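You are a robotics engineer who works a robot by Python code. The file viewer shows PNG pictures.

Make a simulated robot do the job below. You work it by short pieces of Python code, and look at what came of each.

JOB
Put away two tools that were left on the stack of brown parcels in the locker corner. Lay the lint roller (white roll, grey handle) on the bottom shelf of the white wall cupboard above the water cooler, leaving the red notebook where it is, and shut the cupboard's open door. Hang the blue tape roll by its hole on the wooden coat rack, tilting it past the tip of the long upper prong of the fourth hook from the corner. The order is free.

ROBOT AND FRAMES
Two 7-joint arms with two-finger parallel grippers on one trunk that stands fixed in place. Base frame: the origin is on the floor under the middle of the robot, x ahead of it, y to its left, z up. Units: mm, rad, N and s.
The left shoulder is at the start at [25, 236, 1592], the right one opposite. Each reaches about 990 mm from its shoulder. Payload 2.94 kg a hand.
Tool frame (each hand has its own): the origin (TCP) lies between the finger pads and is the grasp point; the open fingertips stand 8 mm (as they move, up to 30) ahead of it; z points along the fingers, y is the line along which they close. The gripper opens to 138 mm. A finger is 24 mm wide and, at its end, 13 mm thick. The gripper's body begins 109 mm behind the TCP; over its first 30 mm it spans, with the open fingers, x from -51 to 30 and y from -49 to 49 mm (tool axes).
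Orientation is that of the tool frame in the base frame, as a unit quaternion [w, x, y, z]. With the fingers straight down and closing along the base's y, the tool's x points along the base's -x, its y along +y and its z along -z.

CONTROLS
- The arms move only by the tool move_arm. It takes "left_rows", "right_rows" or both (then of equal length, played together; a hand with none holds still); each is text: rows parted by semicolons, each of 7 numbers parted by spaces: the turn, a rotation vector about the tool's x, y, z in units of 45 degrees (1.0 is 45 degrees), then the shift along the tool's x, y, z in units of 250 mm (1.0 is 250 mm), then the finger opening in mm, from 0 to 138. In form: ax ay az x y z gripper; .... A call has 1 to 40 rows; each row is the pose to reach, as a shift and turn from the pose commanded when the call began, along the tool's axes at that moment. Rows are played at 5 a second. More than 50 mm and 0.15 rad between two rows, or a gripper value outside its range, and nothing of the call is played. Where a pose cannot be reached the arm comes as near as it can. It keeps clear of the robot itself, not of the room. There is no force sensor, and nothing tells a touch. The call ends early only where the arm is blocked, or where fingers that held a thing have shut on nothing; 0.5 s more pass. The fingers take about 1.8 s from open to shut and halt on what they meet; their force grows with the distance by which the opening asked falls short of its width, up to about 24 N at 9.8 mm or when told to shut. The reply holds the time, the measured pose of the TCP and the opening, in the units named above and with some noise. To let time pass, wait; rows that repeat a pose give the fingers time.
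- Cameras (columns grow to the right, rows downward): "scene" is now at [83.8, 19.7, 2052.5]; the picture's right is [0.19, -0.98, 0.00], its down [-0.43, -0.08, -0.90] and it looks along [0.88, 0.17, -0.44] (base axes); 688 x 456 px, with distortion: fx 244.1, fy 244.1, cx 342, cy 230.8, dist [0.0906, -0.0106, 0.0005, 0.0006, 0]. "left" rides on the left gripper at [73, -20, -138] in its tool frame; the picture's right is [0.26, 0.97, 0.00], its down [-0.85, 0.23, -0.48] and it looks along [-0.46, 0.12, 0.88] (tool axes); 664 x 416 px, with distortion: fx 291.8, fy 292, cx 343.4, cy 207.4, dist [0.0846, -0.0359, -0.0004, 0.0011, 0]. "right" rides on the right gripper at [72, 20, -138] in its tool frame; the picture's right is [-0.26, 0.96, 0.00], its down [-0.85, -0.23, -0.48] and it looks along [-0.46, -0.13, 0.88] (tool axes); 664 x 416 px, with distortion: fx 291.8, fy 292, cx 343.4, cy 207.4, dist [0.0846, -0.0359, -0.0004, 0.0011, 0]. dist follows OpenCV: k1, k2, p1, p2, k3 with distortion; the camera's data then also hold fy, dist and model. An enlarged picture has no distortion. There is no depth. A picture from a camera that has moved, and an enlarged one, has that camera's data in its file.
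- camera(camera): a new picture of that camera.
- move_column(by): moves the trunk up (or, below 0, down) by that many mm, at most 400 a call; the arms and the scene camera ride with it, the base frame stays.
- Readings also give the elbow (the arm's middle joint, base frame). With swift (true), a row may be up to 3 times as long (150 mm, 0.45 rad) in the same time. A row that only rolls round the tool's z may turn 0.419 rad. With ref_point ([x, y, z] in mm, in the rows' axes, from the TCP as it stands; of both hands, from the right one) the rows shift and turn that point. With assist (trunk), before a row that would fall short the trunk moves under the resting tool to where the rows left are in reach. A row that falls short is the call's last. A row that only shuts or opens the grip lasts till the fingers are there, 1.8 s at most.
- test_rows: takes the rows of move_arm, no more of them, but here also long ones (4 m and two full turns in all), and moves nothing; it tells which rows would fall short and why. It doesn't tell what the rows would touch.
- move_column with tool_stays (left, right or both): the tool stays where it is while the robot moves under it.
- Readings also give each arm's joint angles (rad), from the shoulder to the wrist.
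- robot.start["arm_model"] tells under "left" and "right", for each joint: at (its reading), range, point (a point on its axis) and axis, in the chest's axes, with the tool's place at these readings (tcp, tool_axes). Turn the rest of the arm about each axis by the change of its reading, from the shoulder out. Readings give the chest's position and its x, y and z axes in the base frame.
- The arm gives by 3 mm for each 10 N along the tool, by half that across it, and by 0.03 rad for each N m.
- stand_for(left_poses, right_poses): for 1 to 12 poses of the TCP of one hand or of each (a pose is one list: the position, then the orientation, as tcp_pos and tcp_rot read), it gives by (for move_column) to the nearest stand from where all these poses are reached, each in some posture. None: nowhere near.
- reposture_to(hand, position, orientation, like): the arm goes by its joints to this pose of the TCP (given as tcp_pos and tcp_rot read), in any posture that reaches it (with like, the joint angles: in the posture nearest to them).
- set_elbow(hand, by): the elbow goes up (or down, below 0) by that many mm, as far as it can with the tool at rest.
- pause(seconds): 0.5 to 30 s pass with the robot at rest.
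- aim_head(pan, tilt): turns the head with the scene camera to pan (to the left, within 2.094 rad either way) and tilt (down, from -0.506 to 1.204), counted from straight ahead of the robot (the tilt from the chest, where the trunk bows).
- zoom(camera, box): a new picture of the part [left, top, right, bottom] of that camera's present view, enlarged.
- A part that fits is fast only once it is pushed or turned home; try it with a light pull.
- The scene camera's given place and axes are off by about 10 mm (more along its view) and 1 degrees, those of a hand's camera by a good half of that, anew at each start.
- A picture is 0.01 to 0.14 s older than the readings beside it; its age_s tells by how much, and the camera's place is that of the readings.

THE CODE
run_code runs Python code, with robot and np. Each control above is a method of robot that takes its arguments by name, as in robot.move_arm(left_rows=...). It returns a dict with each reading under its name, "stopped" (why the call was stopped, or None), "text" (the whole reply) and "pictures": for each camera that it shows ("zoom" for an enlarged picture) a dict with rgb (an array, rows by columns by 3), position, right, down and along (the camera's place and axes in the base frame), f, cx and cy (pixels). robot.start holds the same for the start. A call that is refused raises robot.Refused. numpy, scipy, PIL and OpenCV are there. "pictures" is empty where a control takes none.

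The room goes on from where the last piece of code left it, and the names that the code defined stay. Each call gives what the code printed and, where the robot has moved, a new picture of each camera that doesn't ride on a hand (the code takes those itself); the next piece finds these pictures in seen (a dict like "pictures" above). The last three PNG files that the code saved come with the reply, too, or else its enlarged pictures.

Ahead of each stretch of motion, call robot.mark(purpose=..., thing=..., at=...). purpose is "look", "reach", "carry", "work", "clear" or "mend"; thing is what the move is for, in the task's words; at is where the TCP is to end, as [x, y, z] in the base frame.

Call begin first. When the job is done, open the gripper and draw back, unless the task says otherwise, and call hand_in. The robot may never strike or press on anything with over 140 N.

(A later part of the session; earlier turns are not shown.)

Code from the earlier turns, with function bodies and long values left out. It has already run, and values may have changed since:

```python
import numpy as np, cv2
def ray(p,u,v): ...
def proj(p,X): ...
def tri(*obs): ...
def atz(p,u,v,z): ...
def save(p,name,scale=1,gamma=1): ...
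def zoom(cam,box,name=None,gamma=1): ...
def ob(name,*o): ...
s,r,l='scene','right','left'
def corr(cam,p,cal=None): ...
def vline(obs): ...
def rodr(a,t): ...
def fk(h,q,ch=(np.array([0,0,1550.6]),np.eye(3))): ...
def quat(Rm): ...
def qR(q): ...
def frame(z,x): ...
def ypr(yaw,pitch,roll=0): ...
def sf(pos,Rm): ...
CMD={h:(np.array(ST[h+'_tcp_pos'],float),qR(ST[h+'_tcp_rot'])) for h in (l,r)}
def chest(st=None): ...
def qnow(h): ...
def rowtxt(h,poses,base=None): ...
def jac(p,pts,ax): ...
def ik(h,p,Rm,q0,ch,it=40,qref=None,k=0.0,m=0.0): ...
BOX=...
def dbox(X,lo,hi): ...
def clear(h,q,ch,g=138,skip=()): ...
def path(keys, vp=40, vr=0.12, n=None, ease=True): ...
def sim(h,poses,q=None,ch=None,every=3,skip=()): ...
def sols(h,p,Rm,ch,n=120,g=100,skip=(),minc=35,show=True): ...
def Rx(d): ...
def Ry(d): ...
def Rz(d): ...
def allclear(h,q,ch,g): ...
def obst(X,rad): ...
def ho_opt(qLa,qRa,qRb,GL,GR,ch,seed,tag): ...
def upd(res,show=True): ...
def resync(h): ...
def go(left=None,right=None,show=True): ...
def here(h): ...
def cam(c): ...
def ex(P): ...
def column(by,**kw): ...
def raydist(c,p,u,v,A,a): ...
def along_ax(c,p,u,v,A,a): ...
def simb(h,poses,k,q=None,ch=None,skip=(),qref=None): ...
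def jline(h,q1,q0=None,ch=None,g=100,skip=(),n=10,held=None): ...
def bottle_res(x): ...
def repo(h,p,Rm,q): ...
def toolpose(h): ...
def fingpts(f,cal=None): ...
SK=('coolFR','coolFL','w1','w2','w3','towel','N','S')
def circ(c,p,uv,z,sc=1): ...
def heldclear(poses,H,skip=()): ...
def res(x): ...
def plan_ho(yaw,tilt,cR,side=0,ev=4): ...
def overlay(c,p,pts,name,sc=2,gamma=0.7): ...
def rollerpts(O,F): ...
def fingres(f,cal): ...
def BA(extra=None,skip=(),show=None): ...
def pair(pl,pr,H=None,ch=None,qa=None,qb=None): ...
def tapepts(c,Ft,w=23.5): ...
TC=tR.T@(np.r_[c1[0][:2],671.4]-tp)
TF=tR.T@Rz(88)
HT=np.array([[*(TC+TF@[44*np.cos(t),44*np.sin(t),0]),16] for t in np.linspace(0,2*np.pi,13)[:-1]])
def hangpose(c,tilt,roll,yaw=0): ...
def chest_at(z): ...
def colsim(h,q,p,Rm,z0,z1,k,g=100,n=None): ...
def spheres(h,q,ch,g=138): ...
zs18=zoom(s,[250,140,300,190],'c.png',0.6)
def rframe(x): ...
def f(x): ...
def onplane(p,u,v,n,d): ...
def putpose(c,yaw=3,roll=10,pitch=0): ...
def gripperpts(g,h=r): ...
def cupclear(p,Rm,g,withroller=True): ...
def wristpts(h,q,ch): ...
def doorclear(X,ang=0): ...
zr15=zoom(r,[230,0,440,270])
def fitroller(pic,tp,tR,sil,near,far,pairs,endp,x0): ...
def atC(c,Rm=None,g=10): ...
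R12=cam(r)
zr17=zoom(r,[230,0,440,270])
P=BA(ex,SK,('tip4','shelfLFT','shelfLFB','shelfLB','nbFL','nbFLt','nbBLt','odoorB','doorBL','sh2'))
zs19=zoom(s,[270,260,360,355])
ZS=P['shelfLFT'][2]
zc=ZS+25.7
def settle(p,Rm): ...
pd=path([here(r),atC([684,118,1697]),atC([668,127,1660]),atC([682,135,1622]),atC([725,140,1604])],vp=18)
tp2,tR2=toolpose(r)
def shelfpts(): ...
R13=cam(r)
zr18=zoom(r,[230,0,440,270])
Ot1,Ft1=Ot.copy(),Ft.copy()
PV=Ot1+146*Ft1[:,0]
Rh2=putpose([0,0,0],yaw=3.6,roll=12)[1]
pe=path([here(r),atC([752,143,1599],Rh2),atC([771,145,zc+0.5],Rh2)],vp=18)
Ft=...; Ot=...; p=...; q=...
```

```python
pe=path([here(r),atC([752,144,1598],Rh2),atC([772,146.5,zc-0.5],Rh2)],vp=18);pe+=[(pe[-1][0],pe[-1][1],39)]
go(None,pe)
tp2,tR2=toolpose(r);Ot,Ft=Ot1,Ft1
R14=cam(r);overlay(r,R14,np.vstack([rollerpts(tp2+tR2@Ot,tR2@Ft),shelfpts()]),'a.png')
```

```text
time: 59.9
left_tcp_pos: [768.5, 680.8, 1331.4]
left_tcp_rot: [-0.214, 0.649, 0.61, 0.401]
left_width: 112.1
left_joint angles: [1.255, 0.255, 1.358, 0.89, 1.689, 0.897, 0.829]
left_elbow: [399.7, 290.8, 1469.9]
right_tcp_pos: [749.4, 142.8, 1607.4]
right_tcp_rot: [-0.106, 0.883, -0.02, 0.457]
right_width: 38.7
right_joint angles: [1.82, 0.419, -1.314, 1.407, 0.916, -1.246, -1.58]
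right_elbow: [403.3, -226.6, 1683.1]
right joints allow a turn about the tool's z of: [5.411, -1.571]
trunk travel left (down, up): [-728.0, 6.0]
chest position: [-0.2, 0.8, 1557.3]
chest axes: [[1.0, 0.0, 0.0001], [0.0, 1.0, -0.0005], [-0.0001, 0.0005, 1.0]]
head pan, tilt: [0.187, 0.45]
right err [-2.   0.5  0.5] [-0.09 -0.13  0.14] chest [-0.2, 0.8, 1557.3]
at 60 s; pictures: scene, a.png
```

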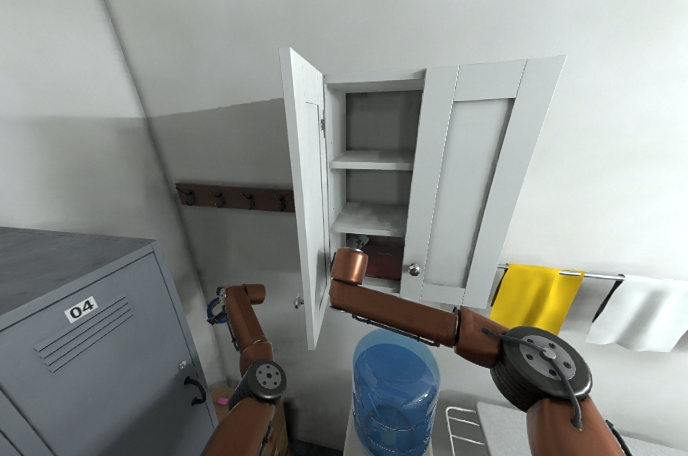

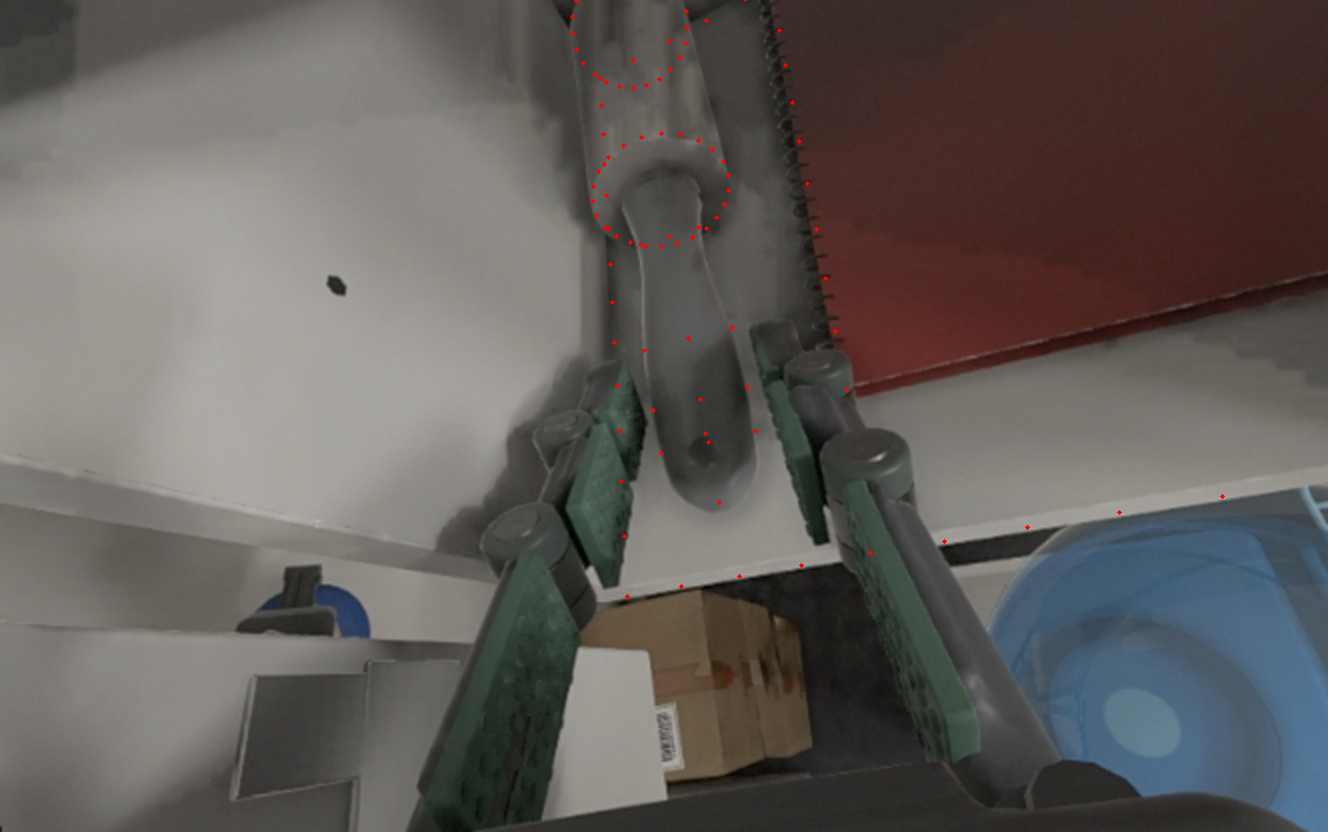

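```python
p0,Rr0,_=here(r)
pq=path([here(r),(p0-55*Rr0[:,2]+[0,0,6],Rr0,39),([600,112,1665],ypr(9,35,8),25),([455,108,1680],ypr(6,35,3),14)],vp=42)
q=qnow(r)
for p in pq:
    q,e=ik(r,p[0],p[1],q,chest());print(np.round(p[0]),round(p[2]),q.round(2),cupclear(p[0],p[1],p[2],False),doorclear(wristpts(r,q,chest())[0]))
print(allclear(r,q,chest(),14)[0].round())
robot.mark(purpose='clear',thing='lint roller',at=[455,108,1680])
go(None,pq)
zs20=zoom(s,[320,225,430,305],'a.png',0.8);overlay(s,zs20,shelfpts(),'a.png',2,0.8)
R15=cam(r);save(R15,'b.png',1.5,0.8)
```

```text
[ 743.  140. 1617.] 39 [ 1.83  0.43 -1.3   1.43  0.93 -1.27 -1.57] {'left': (6.6, 'body'), 'floor': (16.6, 'tip'), 'nb': (5.6, 'tip'), 'up': (36.7, 'cam')} 24.5
[ 724.  137. 1634.] 39 [ 1.85  0.46 -1.28  1.49  0.95 -1.31 -1.56] {'left': (8.9, 'body'), 'floor': (34.3, 'tip'), 'nb': (25.4, 'tip')} 28.7
[ 688.  129. 1650.] 38 [ 1.87  0.51 -1.26  1.62  0.97 -1.39 -1.51] {'left': (13.5, 'body')} 40.6
[ 651.  120. 1658.] 33 [ 1.89  0.55 -1.24  1.74  1.   -1.47 -1.48] {'left': (19.2, 'body')} 48.1
[ 612.  113. 1663.] 26 [ 1.92  0.58 -1.22  1.85  1.04 -1.55 -1.45] {'left': (22.4, 'body')} 52.0
[ 573.  111. 1669.] 22 [ 1.95  0.59 -1.2   1.94  1.09 -1.63 -1.4 ] {'left': (21.9, 'body')} 70.8
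[ 534.  109. 1673.] 19 [ 1.99  0.6  -1.17  2.03  1.14 -1.7  -1.35] {'left': (24.2, 'body')} 99.0
[ 494.  108. 1677.] 16 [ 2.03  0.59 -1.13  2.1   1.2  -1.77 -1.28] {'left': (35.5, 'kn')} 132.1
[ 468.  108. 1679.] 15 [ 2.05  0.58 -1.11  2.14  1.25 -1.81 -1.23] {'left': (37.0, 'kn')} 155.8
[ 455.  108. 1680.] 14 [ 2.07  0.57 -1.1   2.16  1.27 -1.84 -1.21] {'left': (37.2, 'kn')} 168.3
[ 378.  449. 1168. 1082.  710.  228.   37.   55.  530.  800.  296.   87.   62.]
time: 62.7
left_tcp_pos: [768.0, 680.9, 1331.7]
left_tcp_rot: [-0.214, 0.649, 0.61, 0.401]
left_width: 112.1
left_joint angles: [1.255, 0.255, 1.358, 0.89, 1.689, 0.897, 0.827]
left_elbow: [399.9, 291.5, 1470.2]
right_tcp_pos: [455.6, 108.1, 1679.0]
right_tcp_rot: [-0.037, 0.885, 0.024, 0.463]
right_width: 13.6
right_joint angles: [2.15, 0.618, -1.185, 2.171, 1.314, -1.737, -1.182]
right_elbow: [337.1, -260.4, 1817.3]
right joints allow a turn about the tool's z of: [4.189, -1.745]
trunk travel left (down, up): [-728.0, 6.0]
chest position: [0.7, 1.6, 1556.3]
chest axes: [[1.0, 0.0, 0.0005], [0.0, 1.0, -0.0005], [-0.0005, 0.0005, 1.0]]
head pan, tilt: [0.187, 0.45]
right err [ 0.6  0.1 -1. ] [ 0.05 -0.36  0.11] chest [0.7, 1.6, 1556.3]
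at 63 s; pictures: scene, a.png, b.png
```

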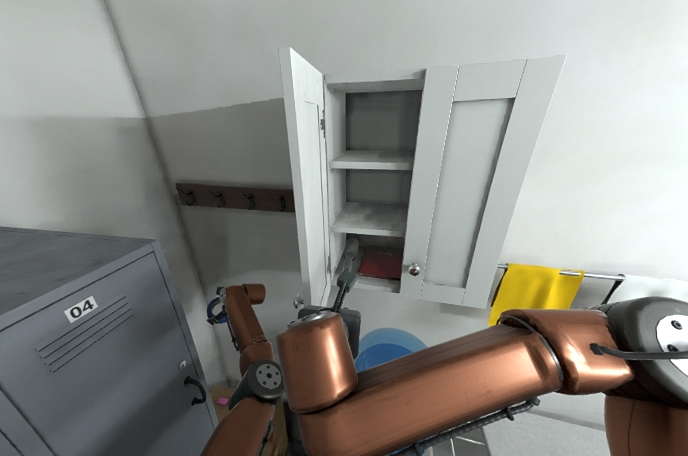

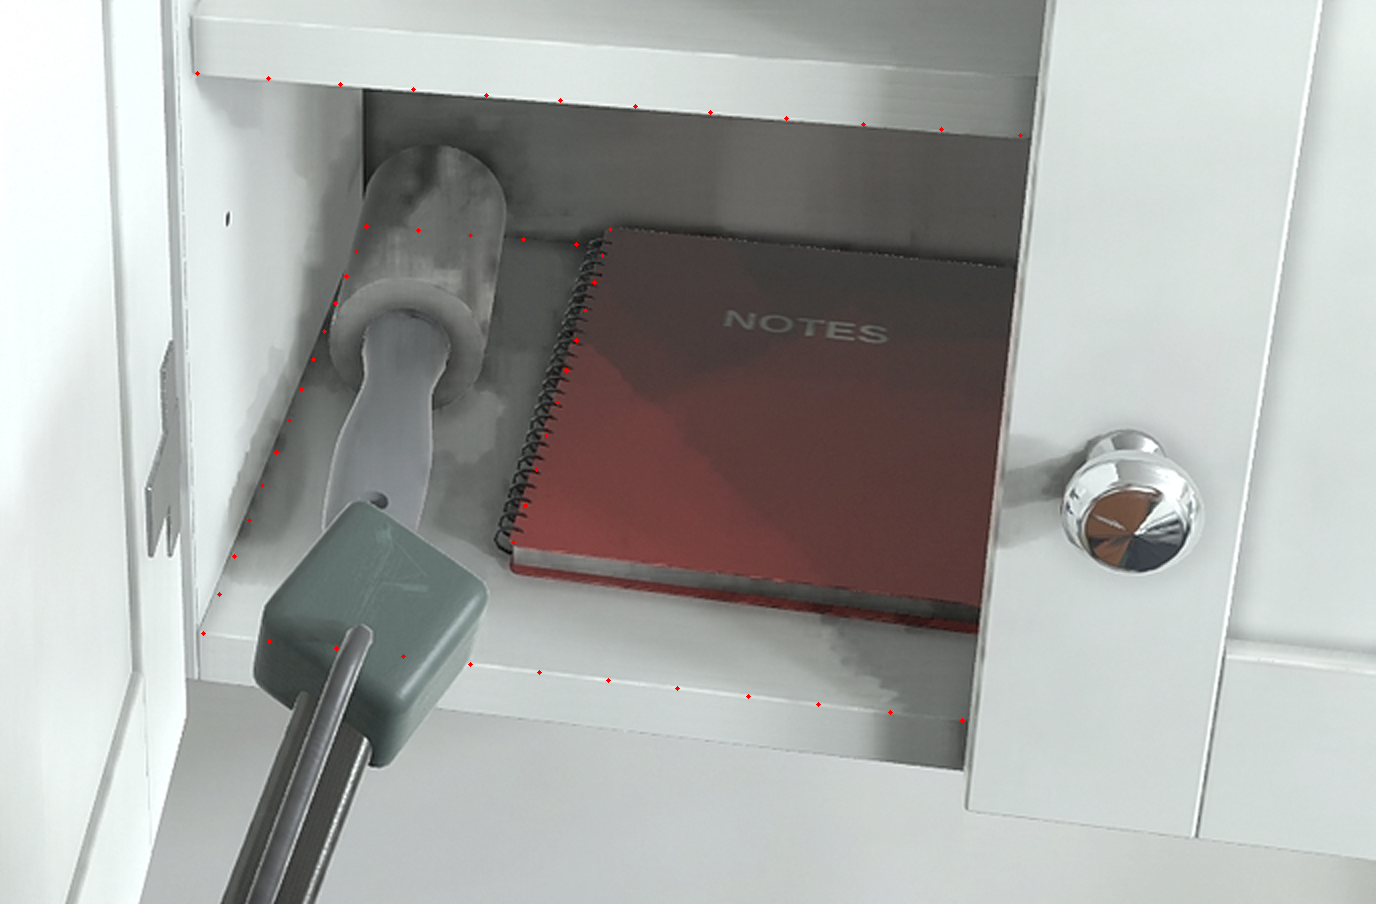

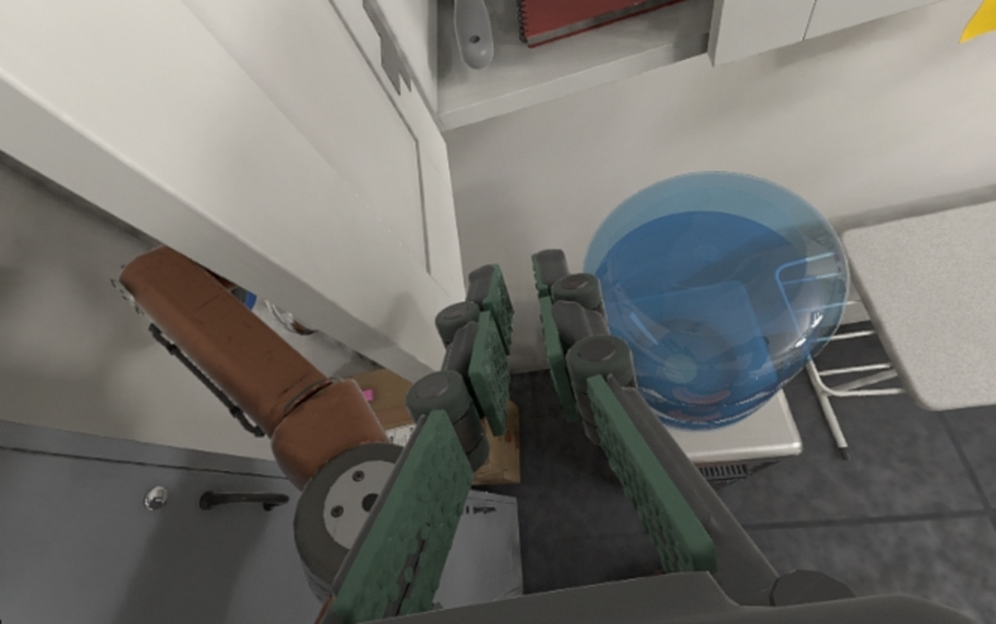

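```python
HG=np.array([698.5,207.5,0]);A0=85.3
def doorframe(ang):  # ang: opening in degrees; u along the door from the hinge, n out of its outer face
    return Rz(-ang)@[0,-1,0],Rz(-ang)@[-1,0,0]
def tipsupport(Rm,n,g=14):
    c=np.array([[x,sg*(g/2+7),21.5] for x in (-10,10) for sg in (-1,1)])@Rm.T;i=(c@n).argmin();return c[i]-6*n
def pushpose(ang,Rm,rad=208,z=1728,gap=0):
    u,n=doorframe(ang);return (HG+u*rad+n*gap+[0,0,z]-tipsupport(Rm,n),Rm,14)
def doordist(X,ang):
    u,n=doorframe(ang);Y=np.stack([(X-HG)@u,(X-HG)@n,X[:,2]],1)
    return dbox(Y,[0,-18,1550],[237,0,2150]).min().round(1),dbox(Y,[189,0,1648],[232,37,1691]).min().round(1)
def fingerpts(g=14):
    return np.array([[x,sg*y,z] for x in (-14,14) for sg in (-1,1) for y,z in ((g/2+18,-3),(g/2+20,-20),(g/2+23,-40),(38,-70),(46,-100))],float)
for pt,y0 in ((50,0),(58,0),(50,8)):
    ori=lambda a: ypr(np.interp(a,[0,85],[8,y0]),np.interp(a,[0,85],[35,pt]),0)
    k0=pushpose(A0,ori(85),gap=16)
    keys=[here(r),([428,135,1715],ypr(4,(35+pt)/2+3),14),([425,200,1745],ori(85),14),k0]+[pushpose(a,ori(a)) for a in (A0-1,75,60,45,30,15,4)]
    pp=path(keys,vp=24,vr=0.1);q=qnow(r);print(pt,y0,len(pp))
    for i,p in enumerate(pp):
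        q,e=ik(r,p[0],p[1],q,chest())
        ang=A0
        while ang>0 and i>8 and (p[0]+tipsupport(p[1],doorframe(ang)[1])-HG)@doorframe(ang)[1]<0: ang-=0.1
        G=gripperpts(14)
        if i%2==0: print(i,p[0].round(),q.round(2),round(e,3),round(ang),'tip',doordist(p[0]+G['tip']@p[1].T,ang),'fing',doordist(p[0]+fingerpts()@p[1].T,ang),'cam',doordist(p[0]+np.vstack([G['cam'],G['body']])@p[1].T,ang)[0],'self',allclear(r,q,chest(),14)[0][-2:].round())
```

```text
50 0 23
0 [ 450.  111. 1685.] [ 2.17  0.61 -1.16  2.14  1.37 -1.74 -1.2 ] 0.0 85 tip (np.float64(37.5), np.float64(56.0)) fing (np.float64(35.9), np.float64(55.2)) cam 88.4 self [97. 60.]
2 [ 429.  130. 1711.] [ 2.23  0.55 -1.08  1.97  1.56 -1.78 -1.3 ] 0.0 85 tip (np.float64(19.5), np.float64(39.0)) fing (np.float64(32.0), np.float64(56.0)) cam 72.1 self [106.  54.]
4 [ 426.  169. 1736.] [ 2.3   0.44 -1.08  1.73  1.63 -1.82 -1.36] 0.0 85 tip (np.float64(10.2), np.float64(35.0)) fing (np.float64(29.6), np.float64(65.1)) cam 53.0 self [89. 74.]
6 [ 434.  211. 1743.] [ 2.35  0.32 -1.1   1.53  1.62 -1.82 -1.41] 0.0 85 tip (np.float64(2.9), np.float64(32.5)) fing (np.float64(19.7), np.float64(63.6)) cam 41.9 self [76. 82.]
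8 [ 469.  218. 1738.] [ 2.33  0.29 -1.13  1.45  1.58 -1.78 -1.48] 0.0 85 tip (np.float64(7.0), np.float64(18.1)) fing (np.float64(2.4), np.float64(41.7)) cam 6.7 self [73. 83.]
10 [ 474.  172. 1737.] [ 2.28  0.42 -1.13  1.63  1.56 -1.78 -1.45] 0.0 75 tip (np.float64(0.0), np.float64(17.8)) fing (np.float64(0.0), np.float64(41.0)) cam 16.0 self [ 88. 114.]
12 [ 490.  128. 1736.] [ 2.22  0.54 -1.13  1.77  1.53 -1.76 -1.47] 0.0 62 tip (np.float64(0.0), np.float64(17.3)) fing (np.float64(2.4), np.float64(39.6)) cam 24.6 self [104. 117.]
14 [ 514.   88. 1736.] [ 2.17  0.65 -1.14  1.86  1.47 -1.72 -1.51] 0.0 49 tip (np.float64(0.0), np.float64(16.8)) fing (np.float64(6.6), np.float64(37.9)) cam 33.1 self [121. 133.]
16 [ 547.   55. 1735.] [ 2.11  0.73 -1.15  1.9   1.4  -1.67 -1.59] 0.0 36 tip (np.float64(0.0), np.float64(16.4)) fing (np.float64(10.8), np.float64(35.8)) cam 43.7 self [135. 161.]
18 [ 586.   31. 1734.] [ 2.05  0.79 -1.17  1.89  1.32 -1.6  -1.67] 0.0 23 tip (np.float64(0.0), np.float64(16.1)) fing (np.float64(15.2), np.float64(33.9)) cam 55.4 self [146. 196.]
20 [ 630.   15. 1733.] [ 2.    0.81 -1.2   1.84  1.23 -1.51 -1.76] 0.0 10 tip (np.float64(0.0), np.float64(15.7)) fing (np.float64(19.3), np.float64(32.5)) cam 67.5 self [151. 218.]
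22 [ 653.   11. 1732.] [ 1.98  0.8  -1.21  1.8   1.2  -1.47 -1.8 ] 0.0 4 tip (np.float64(0.0), np.float64(15.6)) fing (np.float64(21.4), np.float64(31.8)) cam 73.8 self [153. 221.]
58 0 23
0 [ 451.  110. 1684.] [ 2.16  0.62 -1.16  2.14  1.37 -1.74 -1.2 ] 0.0 85 tip (np.float64(38.5), np.float64(56.9)) fing (np.float64(36.6), np.float64(55.8)) cam 87.6 self [96. 61.]
2 [ 432.  125. 1706.] [ 2.21  0.57 -1.08  1.97  1.58 -1.77 -1.31] 0.0 85 tip (np.float64(23.7), np.float64(42.5)) fing (np.float64(32.3), np.float64(55.0)) cam 69.8 self [108.  60.]
4 [ 426.  163. 1732.] [ 2.28  0.45 -1.05  1.68  1.71 -1.82 -1.41] 0.0 85 tip (np.float64(11.6), np.float64(30.8)) fing (np.float64(27.6), np.float64(61.2)) cam 37.4 self [91. 88.]
6 [ 429.  207. 1745.] [ 2.35  0.31 -1.06  1.43  1.73 -1.85 -1.47] 0.0 85 tip (np.float64(8.5), np.float64(38.0)) fing (np.float64(23.4), np.float64(68.6)) cam 25.9 self [75. 82.]
8 [ 470.  224. 1741.] [ 2.34  0.24 -1.1   1.27  1.67 -1.81 -1.58] 0.0 85 tip (np.float64(13.6), np.float64(20.1)) fing (np.float64(6.5), np.float64(46.1)) cam 0.0 self [68. 74.]
10 [ 475.  177. 1740.] [ 2.28  0.38 -1.1   1.49  1.66 -1.8  -1.53] 0.0 76 tip (np.float64(0.0), np.float64(19.5)) fing (np.float64(0.0), np.float64(45.1)) cam 0.0 self [ 83. 106.]
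12 [ 489.  132. 1739.] [ 2.23  0.51 -1.1   1.66  1.62 -1.78 -1.53] 0.0 63 tip (np.float64(0.0), np.float64(18.6)) fing (np.float64(1.0), np.float64(43.1)) cam 8.3 self [100. 133.]
14 [ 513.   91. 1737.] [ 2.17  0.62 -1.11  1.78  1.55 -1.74 -1.56] 0.0 50 tip (np.float64(0.0), np.float64(17.8)) fing (np.float64(5.2), np.float64(40.7)) cam 19.6 self [117. 143.]
16 [ 545.   57. 1736.] [ 2.11  0.71 -1.13  1.84  1.46 -1.69 -1.62] 0.0 37 tip (np.float64(0.0), np.float64(17.1)) fing (np.float64(9.7), np.float64(38.0)) cam 33.4 self [132. 167.]
18 [ 585.   31. 1735.] [ 2.05  0.77 -1.15  1.86  1.36 -1.62 -1.7 ] 0.0 24 tip (np.float64(0.0), np.float64(16.4)) fing (np.float64(14.5), np.float64(35.3)) cam 48.9 self [144. 199.]
20 [ 630.   15. 1733.] [ 2.    0.8  -1.18  1.82  1.25 -1.52 -1.78] 0.0 11 tip (np.float64(0.0), np.float64(15.9)) fing (np.float64(19.1), np.float64(33.1)) cam 64.8 self [151. 217.]
22 [ 653.   11. 1733.] [ 1.97  0.8  -1.2   1.79  1.2  -1.47 -1.81] 0.0 4 tip (np.float64(0.0), np.float64(15.6)) fing (np.float64(21.3), np.float64(32.0)) cam 72.7 self [152. 221.]
50 8 24
0 [ 450.  111. 1685.] [ 2.17  0.61 -1.16  2.14  1.37 -1.75 -1.2 ] 0.0 85 tip (np.float64(37.6), np.float64(56.1)) fing (np.float64(35.9), np.float64(55.2)) cam 88.1 self [97. 60.]
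2 [ 429.  130. 1711.] [ 2.23  0.55 -1.09  1.97  1.56 -1.78 -1.3 ] 0.0 85 tip (np.float64(19.9), np.float64(39.3)) fing (np.float64(32.0), np.float64(55.9)) cam 72.2 self [106.  54.]
4 [ 426.  169. 1734.] [ 2.28  0.46 -1.06  1.78  1.62 -1.78 -1.41] 0.0 85 tip (np.float64(10.9), np.float64(34.0)) fing (np.float64(31.6), np.float64(64.6)) cam 53.6 self [93. 72.]
6 [ 434.  209. 1747.] [ 2.31  0.37 -1.06  1.6   1.61 -1.76 -1.51] 0.0 85 tip (np.float64(4.7), np.float64(35.2)) fing (np.float64(16.6), np.float64(65.7)) cam 36.4 self [81. 91.]
8 [ 477.  224. 1751.] [ 2.3   0.32 -1.1   1.45  1.55 -1.72 -1.62] 0.0 85 tip (np.float64(15.6), np.float64(30.8)) fing (np.float64(4.2), np.float64(53.0)) cam 0.0 self [76. 92.]
10 [ 477.  187. 1744.] [ 2.25  0.42 -1.09  1.61  1.55 -1.73 -1.58] 0.0 79 tip (np.float64(0.0), np.float64(23.9)) fing (np.float64(0.0), np.float64(46.0)) cam 4.2 self [ 88. 117.]
12 [ 479.  144. 1737.] [ 2.21  0.54 -1.09  1.78  1.53 -1.72 -1.53] 0.0 68 tip (np.float64(0.0), np.float64(17.4)) fing (np.float64(0.0), np.float64(40.5)) cam 20.5 self [104. 110.]
14 [ 501.  103. 1736.] [ 2.15  0.64 -1.09  1.87  1.48 -1.7  -1.56] 0.0 55 tip (np.float64(0.0), np.float64(17.0)) fing (np.float64(3.0), np.float64(38.9)) cam 28.2 self [120. 124.]
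16 [ 530.   68. 1735.] [ 2.1   0.72 -1.11  1.92  1.42 -1.67 -1.61] 0.0 42 tip (np.float64(0.0), np.float64(16.6)) fing (np.float64(7.5), np.float64(37.0)) cam 37.3 self [134. 148.]
18 [ 567.   40. 1734.] [ 2.05  0.78 -1.13  1.92  1.35 -1.62 -1.68] 0.0 29 tip (np.float64(0.0), np.float64(16.2)) fing (np.float64(12.2), np.float64(34.9)) cam 48.5 self [145. 179.]
20 [ 608.   21. 1733.] [ 2.    0.81 -1.16  1.88  1.27 -1.55 -1.75] 0.0 17 tip (np.float64(0.0), np.float64(15.9)) fing (np.float64(16.8), np.float64(33.1)) cam 60.7 self [152. 214.]
22 [ 645.   12. 1733.] [ 1.97  0.81 -1.18  1.81  1.2  -1.49 -1.8 ] 0.0 6 tip (np.float64(0.0), np.float64(15.6)) fing (np.float64(20.3), np.float64(32.0)) cam 71.1 self [153. 222.]
at 63 s; pictures: none, as the robot has not moved
```

```python
pt,y0=42,-1
ori=lambda a: ypr(np.interp(a,[0,85],[6,y0]),np.interp(a,[0,85],[32,pt]),0)
k0=pushpose(A0,ori(85),gap=16,rad=211)
keys=[here(r),([421,135,1708],ypr(4,40),14),([412,185,1732],ori(85),14),([432,226,1738],ori(85),14),k0]+[pushpose(a,ori(a),rad=209) for a in (A0-2,75,60,45,30,15,3)]
pp=path(keys,vp=24,vr=0.1)+[pushpose(1,ori(0),rad=209),pushpose(0,ori(0),rad=209,gap=-1.5)];q=qnow(r);print(len(pp));ok=True
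for i,p in enumerate(pp):
    q,e=ik(r,p[0],p[1],q,chest());ang=A0
    while ang>0 and i>9 and (p[0]+tipsupport(p[1],doorframe(ang)[1])-HG)@doorframe(ang)[1]<0: ang-=0.1
    G=gripperpts(14);dt=doordist(p[0]+G['tip']@p[1].T,ang);dc=doordist(p[0]+np.vstack([G['cam'],G['body']])@p[1].T,ang)[0]
    if (i<9 and dt[0]<9) or dc<12 or q[5]<-1.97: ok=False
    print(i,p[0].round(),q[5].round(2),round(ang),float(dt[0]),float(dt[1]),float(doordist(p[0]+fingerpts()@p[1].T,ang)[0]),dc,allclear(r,q,chest(),14)[0][-2:].round())
print(min(pair([here(l)]*len(pp),pp)));t=robot.test_rows(right_rows=rowtxt(r,pp))['text'];print(t,ok)
if ok and 'every row' in t:
    robot.mark(purpose='work',thing="cupboard's open door",at=pp[-1][0].round().tolist())
    go(None,pp)
    R16=cam(r);save(R16,'b.png',2,0.9);zs21=zoom(s,[310,45,480,150],'a.png')
```

```text
26
0 [ 449.  111. 1684.] -1.75 85 37.6 56.1 36.4 90.9 [91. 57.]
1 [ 438.  117. 1692.] -1.76 85 30.9 49.3 35.7 90.9 [99. 48.]
2 [ 424.  130. 1704.] -1.79 85 22.0 40.0 38.4 89.6 [106.  38.]
3 [ 417.  148. 1717.] -1.81 85 19.2 33.8 40.8 85.6 [97. 40.]
4 [ 413.  169. 1727.] -1.83 85 20.6 36.6 42.6 84.4 [89. 49.]
5 [ 412.  191. 1733.] -1.84 85 21.7 40.5 44.8 83.5 [81. 57.]
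6 [ 419.  212. 1736.] -1.83 85 15.2 37.3 36.2 78.5 [76. 68.]
7 [ 436.  226. 1738.] -1.8 85 17.4 25.6 23.7 61.1 [72. 73.]
8 [ 459.  226. 1735.] -1.78 85 15.8 17.1 13.0 38.2 [72. 77.]
9 [ 467.  209. 1735.] -1.78 85 0.0 16.5 0.0 31.6 [76. 89.]
10 [ 470.  187. 1735.] -1.78 79 0.0 16.4 0.0 34.7 [ 83. 103.]
11 [ 475.  164. 1734.] -1.77 72 0.0 16.3 0.4 38.6 [ 91. 100.]
12 [ 482.  142. 1734.] -1.76 66 0.0 16.2 2.5 41.1 [ 99. 100.]
13 [ 491.  121. 1734.] -1.75 60 0.0 16.0 4.6 44.3 [107. 103.]
14 [ 503.  101. 1733.] -1.73 54 0.0 15.9 6.8 47.9 [116. 111.]
15 [ 517.   83. 1733.] -1.71 47 0.0 15.8 9.0 51.6 [123. 124.]
16 [ 533.   67. 1733.] -1.68 41 0.0 15.7 11.1 55.9 [130. 138.]
17 [ 551.   52. 1733.] -1.65 35 0.0 15.6 13.3 60.3 [137. 154.]
18 [ 570.   39. 1732.] -1.62 28 0.0 15.5 15.3 64.7 [142. 172.]
19 [ 590.   28. 1732.] -1.58 22 0.0 15.4 17.3 69.4 [147. 191.]
20 [ 612.   20. 1732.] -1.54 16 0.0 15.3 19.5 74.5 [150. 209.]
21 [ 634.   14. 1731.] -1.5 9 0.0 15.2 21.2 79.1 [152. 219.]
22 [ 649.   12. 1731.] -1.47 5 0.0 15.2 22.2 82.2 [152. 220.]
23 [ 657.   11. 1731.] -1.45 3 0.0 15.1 23.1 84.2 [153. 220.]
24 [ 664.   10. 1731.] -1.43 1 0.0 15.1 23.6 86.0 [153. 221.]
25 [ 669.   10. 1731.] -1.43 0 0.0 15.1 22.3 85.0 [152. 220.]
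177
every row is in reach True
time: 68.4
left_tcp_pos: [768.2, 680.4, 1332.1]
left_tcp_rot: [-0.215, 0.648, 0.611, 0.4]
left_width: 112.1
left_joint angles: [1.255, 0.255, 1.358, 0.89, 1.689, 0.897, 0.829]
left_elbow: [399.5, 292.4, 1468.9]
right_tcp_pos: [665.5, 9.2, 1731.3]
right_tcp_rot: [-0.025, 0.875, 0.044, 0.482]
right_width: 13.1
right_joint angles: [2.046, 0.822, -1.351, 1.805, 1.159, -1.374, -1.724]
right_elbow: [337.8, -345.8, 1791.2]
right joints allow a turn about the tool's z of: [5.934, -1.396]
trunk travel left (down, up): [-728.0, 6.0]
chest position: [0.5, 1.1, 1556.8]
chest axes: [[1.0, 0.0, 0.0007], [0.0, 1.0, -0.0002], [-0.0007, 0.0002, 1.0]]
head pan, tilt: [0.187, 0.45]
right err [-3.6 -0.8  0.4] [ 0.05  0.31 -0.2 ] chest [0.5, 1.1, 1556.8]
at 68 s; pictures: scene, b.png, a.png
```

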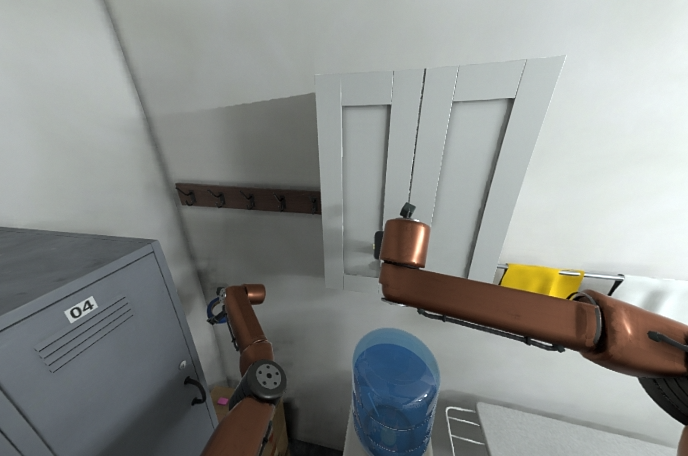

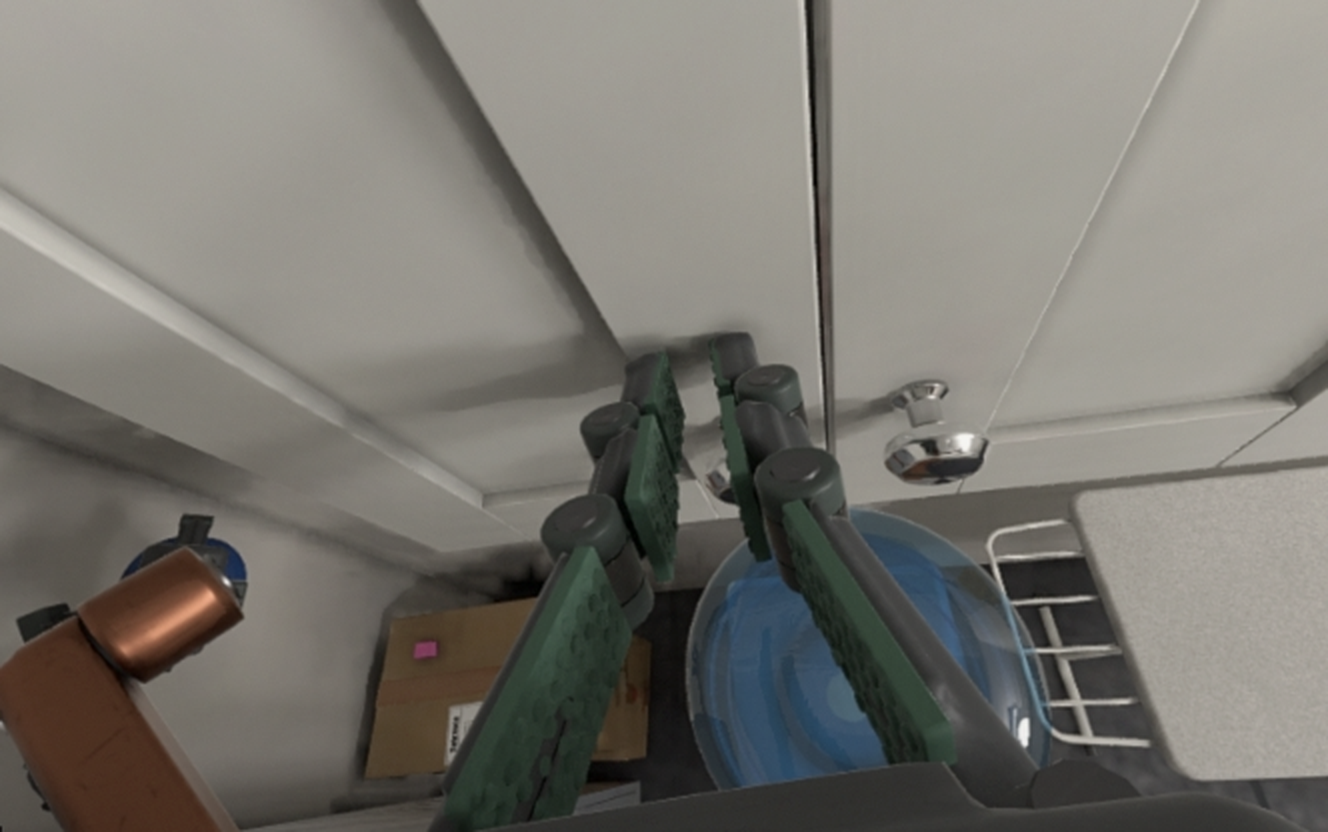

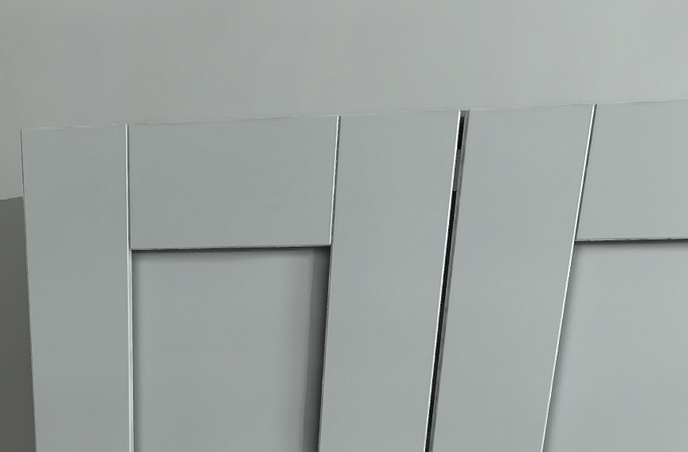

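```python
ob('tip4',(s,zs18,283,125));ob('pl4',(s,zs18,398,302));ob('pl4t',(s,zs18,384,168));ob('ltip4',(s,zs18,328,272))
def polyline(pts,step=2):
    pts=np.array(pts,float);return np.vstack([np.linspace(a,b,int(np.linalg.norm(b-a)/step)+2) for a,b in zip(pts[:-1],pts[1:])])
def hookmodel(off=(0,0,0)):
    up=polyline([(977,459.4,1761.3),(955,459.4,1759.5),(949,459.4,1761),(914,459.4,1801),(913.5,459.4,1803)]);lo=polyline([(976,459.4,1734),(966,459.4,1717),(955,459.4,1712),(943,459.4,1716),(937.5,459.4,1725),(937,459.4,1739)])
    return up+off,lo+off
UP,LO=hookmodel()
def ringdist(X,c,tilt):
    a=Ry(tilt)@[1,0,0];Y=X-c;h=Y@a;rr=np.linalg.norm(Y-np.outer(h,a),axis=1)
    return (np.hypot(np.maximum(np.abs(h)-11.8,0),np.maximum(np.abs(rr-47)-9.3,0))).min()-4.6
def ringclear(c,tilt,off=np.zeros(3)):
    c=np.array(c,float)-off;t=np.radians(tilt);return round(ringdist(UP,c,tilt),1),round(ringdist(LO,c,tilt),1),round(977-(c[0]+11.8*np.cos(t)+56.2*abs(np.sin(t))),1)
for x,tl in ((880,30),(900,30),(915,28),(928,22),(938,16),(947,10),(955,5),(961,1)):
    zs_=np.arange(1715,1850);v=[min(ringclear([x,459.4,z],tl)[:2]) if z>1715+(945-x)*0.7 and z<1745+(961-x)*1.15 else -9 for z in zs_];z=zs_[int(np.argmax(v))];print(x,tl,z,ringclear([x,459.4,z],tl))
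zs22=zoom(s,[235,170,325,230]);overlay(s,zs22,np.vstack([UP[::3],LO[::3]]),'a.png',2,0.6)
for k in ('door','knob'): BOX.pop(k,None)
BOX['knobs']=([662,-85,1648],[700,20,1692])
for roll in (62,70,78):
    keys=[here(l),(*hangpose([800,500,1680],34,roll,15),95),(*hangpose([845,459.4,1818],28,roll),95)]
    pl=path(keys,vp=46,vr=0.13);print('roll',roll,len(pl))
    q=sim(l,pl,every=4)
    keys=[keys[-1]]+[(*hangpose(c,t,roll),95) for c,t in (([895,459,1803],28),([915,459,1780],26),([938,459,1748],16),([955,459,1738],5),([961,459,1730],1))]
    sim(l,path(keys,vp=14,vr=.06),q,every=4,skip=('wall',))
```

```text
880 30 1822 (np.float64(41.4), np.float64(74.5), np.float64(58.7))
900 30 1810 (np.float64(31.9), np.float64(51.1), np.float64(38.7))
915 28 1797 (np.float64(28.3), np.float64(30.3), np.float64(25.2))
928 22 1762 (np.float64(8.6), np.float64(8.3), np.float64(17.0))
938 16 1748 (np.float64(3.9), np.float64(3.9), np.float64(12.2))
947 10 1743 (np.float64(4.1), np.float64(4.1), np.float64(8.6))
955 5 1740 (np.float64(5.2), np.float64(5.2), np.float64(5.3))
961 1 1739 (np.float64(6.5), np.float64(6.0), np.float64(3.2))
roll 62 15
0 [ 768.  673. 1343.] [1.26 0.21 1.36 0.97 1.71 0.89 0.8 ] err 0.000 elb [ 401.  275. 1467.] [(82, 'locker', 'fore'), (98, 'handle', 'fore')]
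4 [ 771.  589. 1474.] [ 1.36 -0.05  1.34  1.43  1.91  0.84  0.63] err 0.000 elb [ 397.  169. 1477.] [(105, 'locker', 'fore'), (117, 'bottle', 'upper')]
8 [ 781.  515. 1627.] [ 1.51 -0.13  1.29  1.57  2.08  0.89  0.52] err 0.000 elb [ 395.  125. 1528.] [(83, 'cupb', 'wrist'), (125, 'bottle', 'elbowdisc')]
12 [ 815.  464. 1785.] [ 1.71 -0.01  1.28  1.42  2.25  0.98  0.41] err 0.000 elb [ 403.  144. 1613.] [(88, 'cupb', 'wrist'), (130, 'locker', 'fore')]
14 [ 830.  456. 1824.] [1.76 0.06 1.28 1.31 2.31 0.99 0.37] err 0.000 elb [ 404.  164. 1641.] [(94, 'cupb', 'wrist'), (128, 'locker', 'fore')]
0 [ 834.  456. 1824.] [1.76 0.07 1.29 1.28 2.31 0.98 0.38] err 0.000 elb [ 405.  166. 1642.] [(92, 'cupb', 'wrist'), (130, 'locker', 'fore')]
4 [ 881.  455. 1808.] [1.76 0.15 1.3  1.06 2.25 0.87 0.5 ] err 0.000 elb [ 408.  195. 1649.] [(71, 'cupb', 'wrist'), (151, 'locker', 'fore')]
8 [ 913.  455. 1764.] [1.65 0.12 1.32 1.04 2.39 0.66 0.5 ] err 0.000 elb [ 414.  196. 1605.] [(67, 'cupb', 'wrist'), (168, 'locker', 'fore')]
12 [ 935.  455. 1741.] [1.51 0.12 1.27 0.96 2.69 0.35 0.47] err 0.000 elb [ 416.  211. 1554.] [(67, 'cupb', 'wrist'), (175, 'bottle', 'upper')]
15 [ 945.  455. 1728.] [1.43 0.16 1.18 0.85 2.85 0.18 0.49] err 0.000 elb [ 415.  233. 1531.] [(67, 'cupb', 'wrist'), (173, 'bottle', 'elbow')]
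roll 70 15
0 [ 768.  673. 1343.] [1.26 0.21 1.36 0.96 1.71 0.89 0.81] err 0.000 elb [ 401.  276. 1468.] [(82, 'locker', 'fore'), (98, 'handle', 'fore')]
4 [ 772.  589. 1475.] [ 1.37 -0.04  1.34  1.4   1.86  0.88  0.73] err 0.000 elb [ 399.  172. 1485.] [(110, 'locker', 'fore'), (121, 'bottle', 'upper')]
8 [ 782.  515. 1628.] [ 1.55 -0.11  1.3   1.53  1.97  0.93  0.7 ] err 0.000 elb [ 397.  126. 1543.] [(75, 'cupb', 'wrist'), (134, 'bottle', 'elbowdisc')]
12 [ 815.  464. 1785.] [1.76 0.01 1.29 1.36 2.12 1.   0.61] err 0.000 elb [ 401.  144. 1632.] [(76, 'cupb', 'wrist'), (141, 'locker', 'fore')]
14 [ 830.  455. 1824.] [1.81 0.08 1.3  1.25 2.18 1.01 0.56] err 0.000 elb [ 401.  164. 1659.] [(83, 'cupb', 'wrist'), (132, 'wall', 'finger')]
0 [ 835.  455. 1824.] [1.81 0.09 1.31 1.23 2.18 1.   0.57] err 0.000 elb [ 401.  167. 1661.] [(81, 'cupb', 'wrist'), (143, 'locker', 'fore')]
4 [ 882.  455. 1808.] [1.8  0.18 1.32 0.99 2.11 0.89 0.72] err 0.000 elb [ 405.  200. 1669.] [(62, 'cupb', 'wrist'), (163, 'locker', 'fore')]
8 [ 913.  455. 1764.] [1.7  0.14 1.34 0.99 2.23 0.7  0.73] err 0.000 elb [ 412.  198. 1625.] [(59, 'cupb', 'wrist'), (174, 'locker', 'fore')]
12 [ 935.  455. 1742.] [1.57 0.11 1.33 0.97 2.49 0.4  0.7 ] err 0.000 elb [ 415.  203. 1574.] [(59, 'cupb', 'wrist'), (184, 'bottle', 'elbowdisc')]
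15 [ 945.  455. 1729.] [1.5  0.13 1.28 0.89 2.62 0.24 0.72] err 0.000 elb [ 416.  217. 1550.] [(59, 'cupb', 'wrist'), (175, 'bottle', 'upper')]
roll 78 15
0 [ 768.  673. 1343.] [1.26 0.22 1.36 0.95 1.7  0.9  0.83] err 0.000 elb [ 401.  278. 1470.] [(82, 'locker', 'fore'), (99, 'handle', 'fore')]
4 [ 772.  589. 1475.] [ 1.4  -0.01  1.34  1.34  1.79  0.93  0.87] err 0.000 elb [ 403.  179. 1497.] [(117, 'locker', 'fore'), (120, 'cupb', 'wrist')]
8 [ 782.  515. 1628.] [ 1.59 -0.08  1.3   1.46  1.87  0.99  0.88] err 0.000 elb [ 400.  132. 1559.] [(69, 'cupb', 'wrist'), (140, 'locker', 'cam')]
12 [ 815.  464. 1786.] [1.8  0.04 1.3  1.29 2.01 1.04 0.81] err 0.000 elb [ 399.  150. 1650.] [(67, 'cupb', 'wrist'), (144, 'wall', 'finger')]
14 [ 830.  455. 1825.] [1.85 0.11 1.31 1.18 2.07 1.04 0.76] err 0.000 elb [ 398.  169. 1678.] [(74, 'cupb', 'wrist'), (130, 'wall', 'finger')]
0 [ 835.  455. 1825.] [1.85 0.12 1.32 1.15 2.06 1.03 0.77] err 0.000 elb [ 398.  173. 1679.] [(72, 'cupb', 'wrist'), (157, 'locker', 'fore')]
4 [ 882.  455. 1809.] [1.85 0.23 1.32 0.88 1.99 0.94 0.94] err 0.000 elb [ 400.  212. 1690.] [(55, 'cupb', 'wrist'), (172, 'locker', 'fore')]
8 [ 913.  455. 1765.] [1.74 0.17 1.35 0.92 2.1  0.75 0.96] err 0.000 elb [ 410.  205. 1645.] [(54, 'cupb', 'wrist'), (178, 'locker', 'fore')]
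12 [ 935.  455. 1742.] [1.62 0.12 1.35 0.95 2.32 0.47 0.94] err 0.000 elb [ 415.  200. 1593.] [(54, 'cupb', 'wrist'), (189, 'locker', 'fore')]
15 [ 945.  455. 1729.] [1.56 0.12 1.33 0.91 2.43 0.31 0.95] err 0.000 elb [ 416.  208. 1569.] [(54, 'cupb', 'wrist'), (183, 'bottle', 'upper')]
at 68 s; pictures: a.png
```

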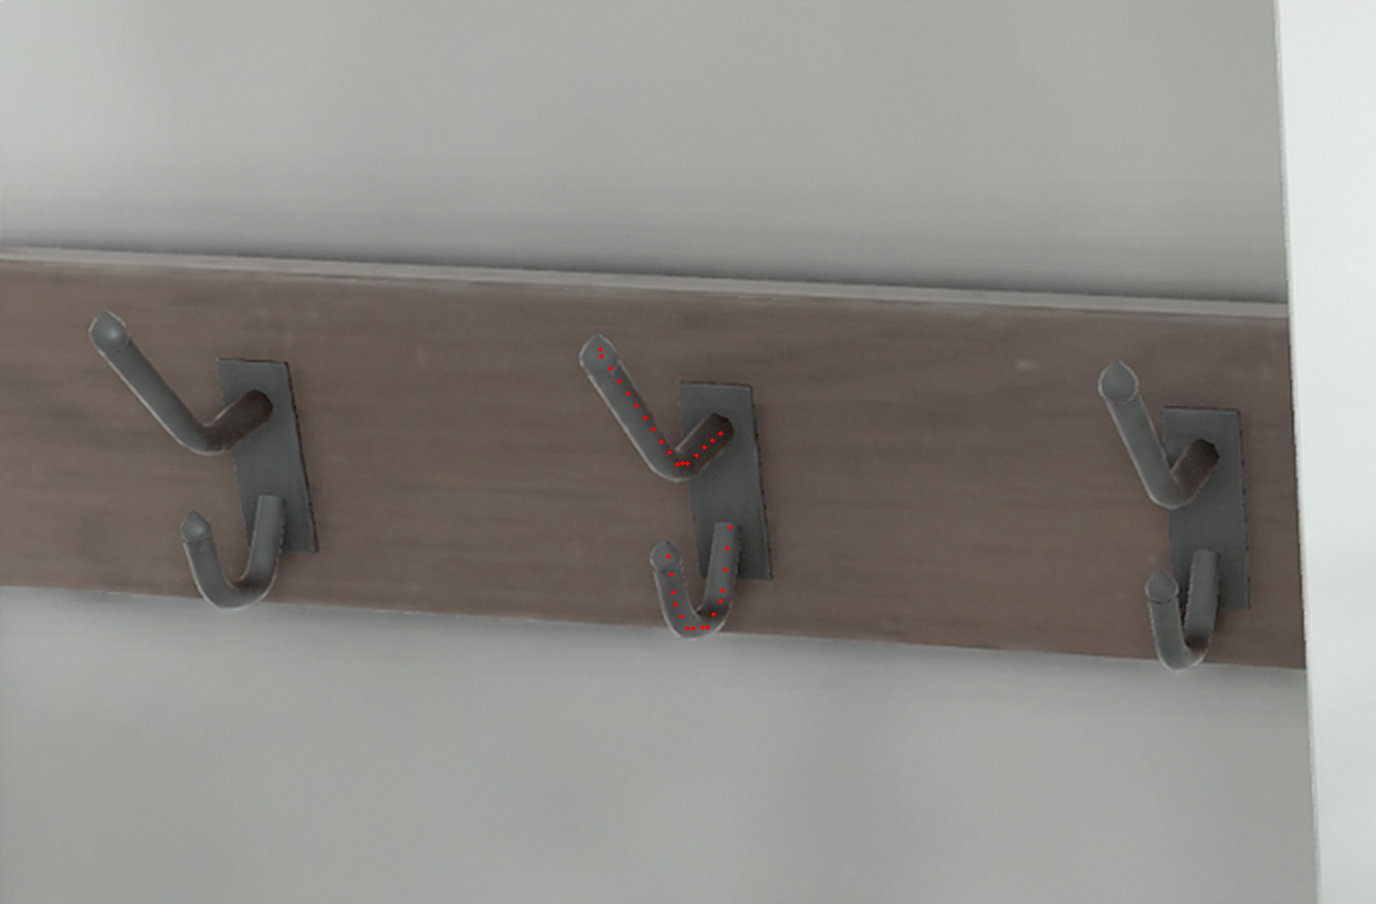

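```python
roll=76
pl=path([here(l),(*hangpose([800,505,1680],35,roll,14),95),(*hangpose([862,459.4,1818],30,roll),95)],vp=46,vr=0.13)
pr=path([here(r),(CMD[r][0]+[-45,-12,8],CMD[r][1],25),([560,-110,1725],ypr(6,35,0),100)],n=len(pl))
sim(l,pl,every=4);sim(r,pr,every=5);print(pair(pl,pr),heldclear(pl,HT)[::3])
q=qnow(l);w=[]
for p in pl: q,e=ik(l,p[0],p[1],q,chest());w.append(round(dbox(wristpts(l,q,chest())[0],*BOX['cupb']).min()))
print(w);t=robot.test_rows(left_rows=rowtxt(l,pl),right_rows=rowtxt(r,pr))['text'];print(t)
if 'every row' in t and min(w)>35:
    robot.mark(purpose='carry',thing='blue tape roll',at=[945,455,1729])
    go(pl,pr)
    tp,tR=toolpose(l);L11=cam(l);pts=np.vstack([UP[::3],LO[::3],tapepts(tp+tR@TC,tR@TF)])
    overlay(l,L11,pts,'a.png');zl11=zoom(l,[235,70,455,300]);overlay(l,zl11,pts,'b.png',2,0.6)
    zs23=zoom(s,[230,155,330,230]);overlay(s,zs23,pts,'c.png',2,0.6)
```

```text
0 [ 768.  673. 1344.] [1.26 0.22 1.36 0.96 1.7  0.9  0.82] err 0.000 elb [ 401.  278. 1470.] [(81, 'locker', 'fore'), (98, 'handle', 'fore')]
4 [ 771.  593. 1479.] [ 1.4  -0.01  1.35  1.36  1.84  0.92  0.79] err 0.000 elb [ 404.  180. 1497.] [(107, 'locker', 'fore'), (128, 'cupb', 'wrist')]
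8 [ 782.  519. 1634.] [ 1.59 -0.08  1.31  1.48  1.92  0.98  0.79] err 0.000 elb [ 401.  135. 1562.] [(80, 'cupb', 'wrist'), (134, 'locker', 'fore')]
12 [ 827.  465. 1789.] [1.81 0.07 1.31 1.22 2.   1.03 0.78] err 0.000 elb [ 400.  161. 1659.] [(65, 'cupb', 'wrist'), (131, 'wall', 'finger')]
14 [ 848.  455. 1825.] [1.87 0.16 1.32 1.05 2.03 1.02 0.78] err 0.000 elb [ 398.  187. 1689.] [(66, 'cupb', 'wrist'), (112, 'wall', 'finger')]
0 [ 665.   10. 1732.] [ 2.05  0.83 -1.35  1.82  1.15 -1.37 -1.72] err 0.000 elb [ 338. -345. 1789.] [(18, 'cupb', 'finger'), (28, 'knobs', 'finger')]
5 [ 607.  -14. 1739.] [ 2.07  0.94 -1.3   2.    1.21 -1.45 -1.65] err 0.000 elb [ 315. -379. 1801.] [(58, 'knobs', 'finger'), (75, 'cupb', 'finger')]
10 [ 570.  -71. 1733.] [ 2.06  1.11 -1.26  2.17  1.29 -1.46 -1.66] err 0.000 elb [ 283. -435. 1796.] [(89, 'knobs', 'finger'), (110, 'cupb', 'finger')]
14 [ 560. -110. 1725.] [ 2.03  1.21 -1.24  2.23  1.34 -1.44 -1.71] err 0.000 elb [ 261. -468. 1786.] [(101, 'knobs', 'finger'), (118, 'cupb', 'finger')]
[308, 293, 272, 253, 234, 217, 201, 186, 172, 160, 151, 151, 161, 175, 184] [(167, 'wall'), (166, 'wall'), (164, 'wall'), (157, 'wall'), (118, 'wall')]
[201, 188, 166, 145, 126, 109, 96, 86, 80, 76, 73, 70, 68, 69, 70]
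every row is in reach
time: 72.7
left_tcp_pos: [846.3, 452.5, 1825.9]
left_tcp_rot: [0.162, 0.559, 0.594, 0.555]
left_width: 112.1
left_joint angles: [1.861, 0.159, 1.3, 1.063, 2.044, 1.038, 0.778]
left_elbow: [398.3, 185.4, 1685.6]
right_tcp_pos: [558.7, -110.5, 1725.0]
right_tcp_rot: [-0.023, 0.885, 0.044, 0.462]
right_width: 99.6
right_joint angles: [2.047, 1.215, -1.251, 2.234, 1.337, -1.44, -1.695]
right_elbow: [261.3, -469.7, 1789.6]
left joints allow a turn about the tool's z of: [4.189, -2.269]
right joints allow a turn about the tool's z of: [4.887, -1.222]
trunk travel left (down, up): [-728.0, 6.0]
chest position: [1.2, 0.7, 1555.4]
chest axes: [[1.0, 0.0, 0.0002], [0.0, 1.0, 0.0], [-0.0002, 0.0, 1.0]]
head pan, tilt: [0.187, 0.45]
left err [-1.3 -2.7  0.7] [-0.16 -0.16 -0.3 ] chest [1.2, 0.7, 1555.4]
right err [-1.3 -0.5  0. ] [ 0.02 -0.13 -0.31] chest [1.2, 0.7, 1555.4]
at 73 s; pictures: scene, a.png, b.png, c.png
```

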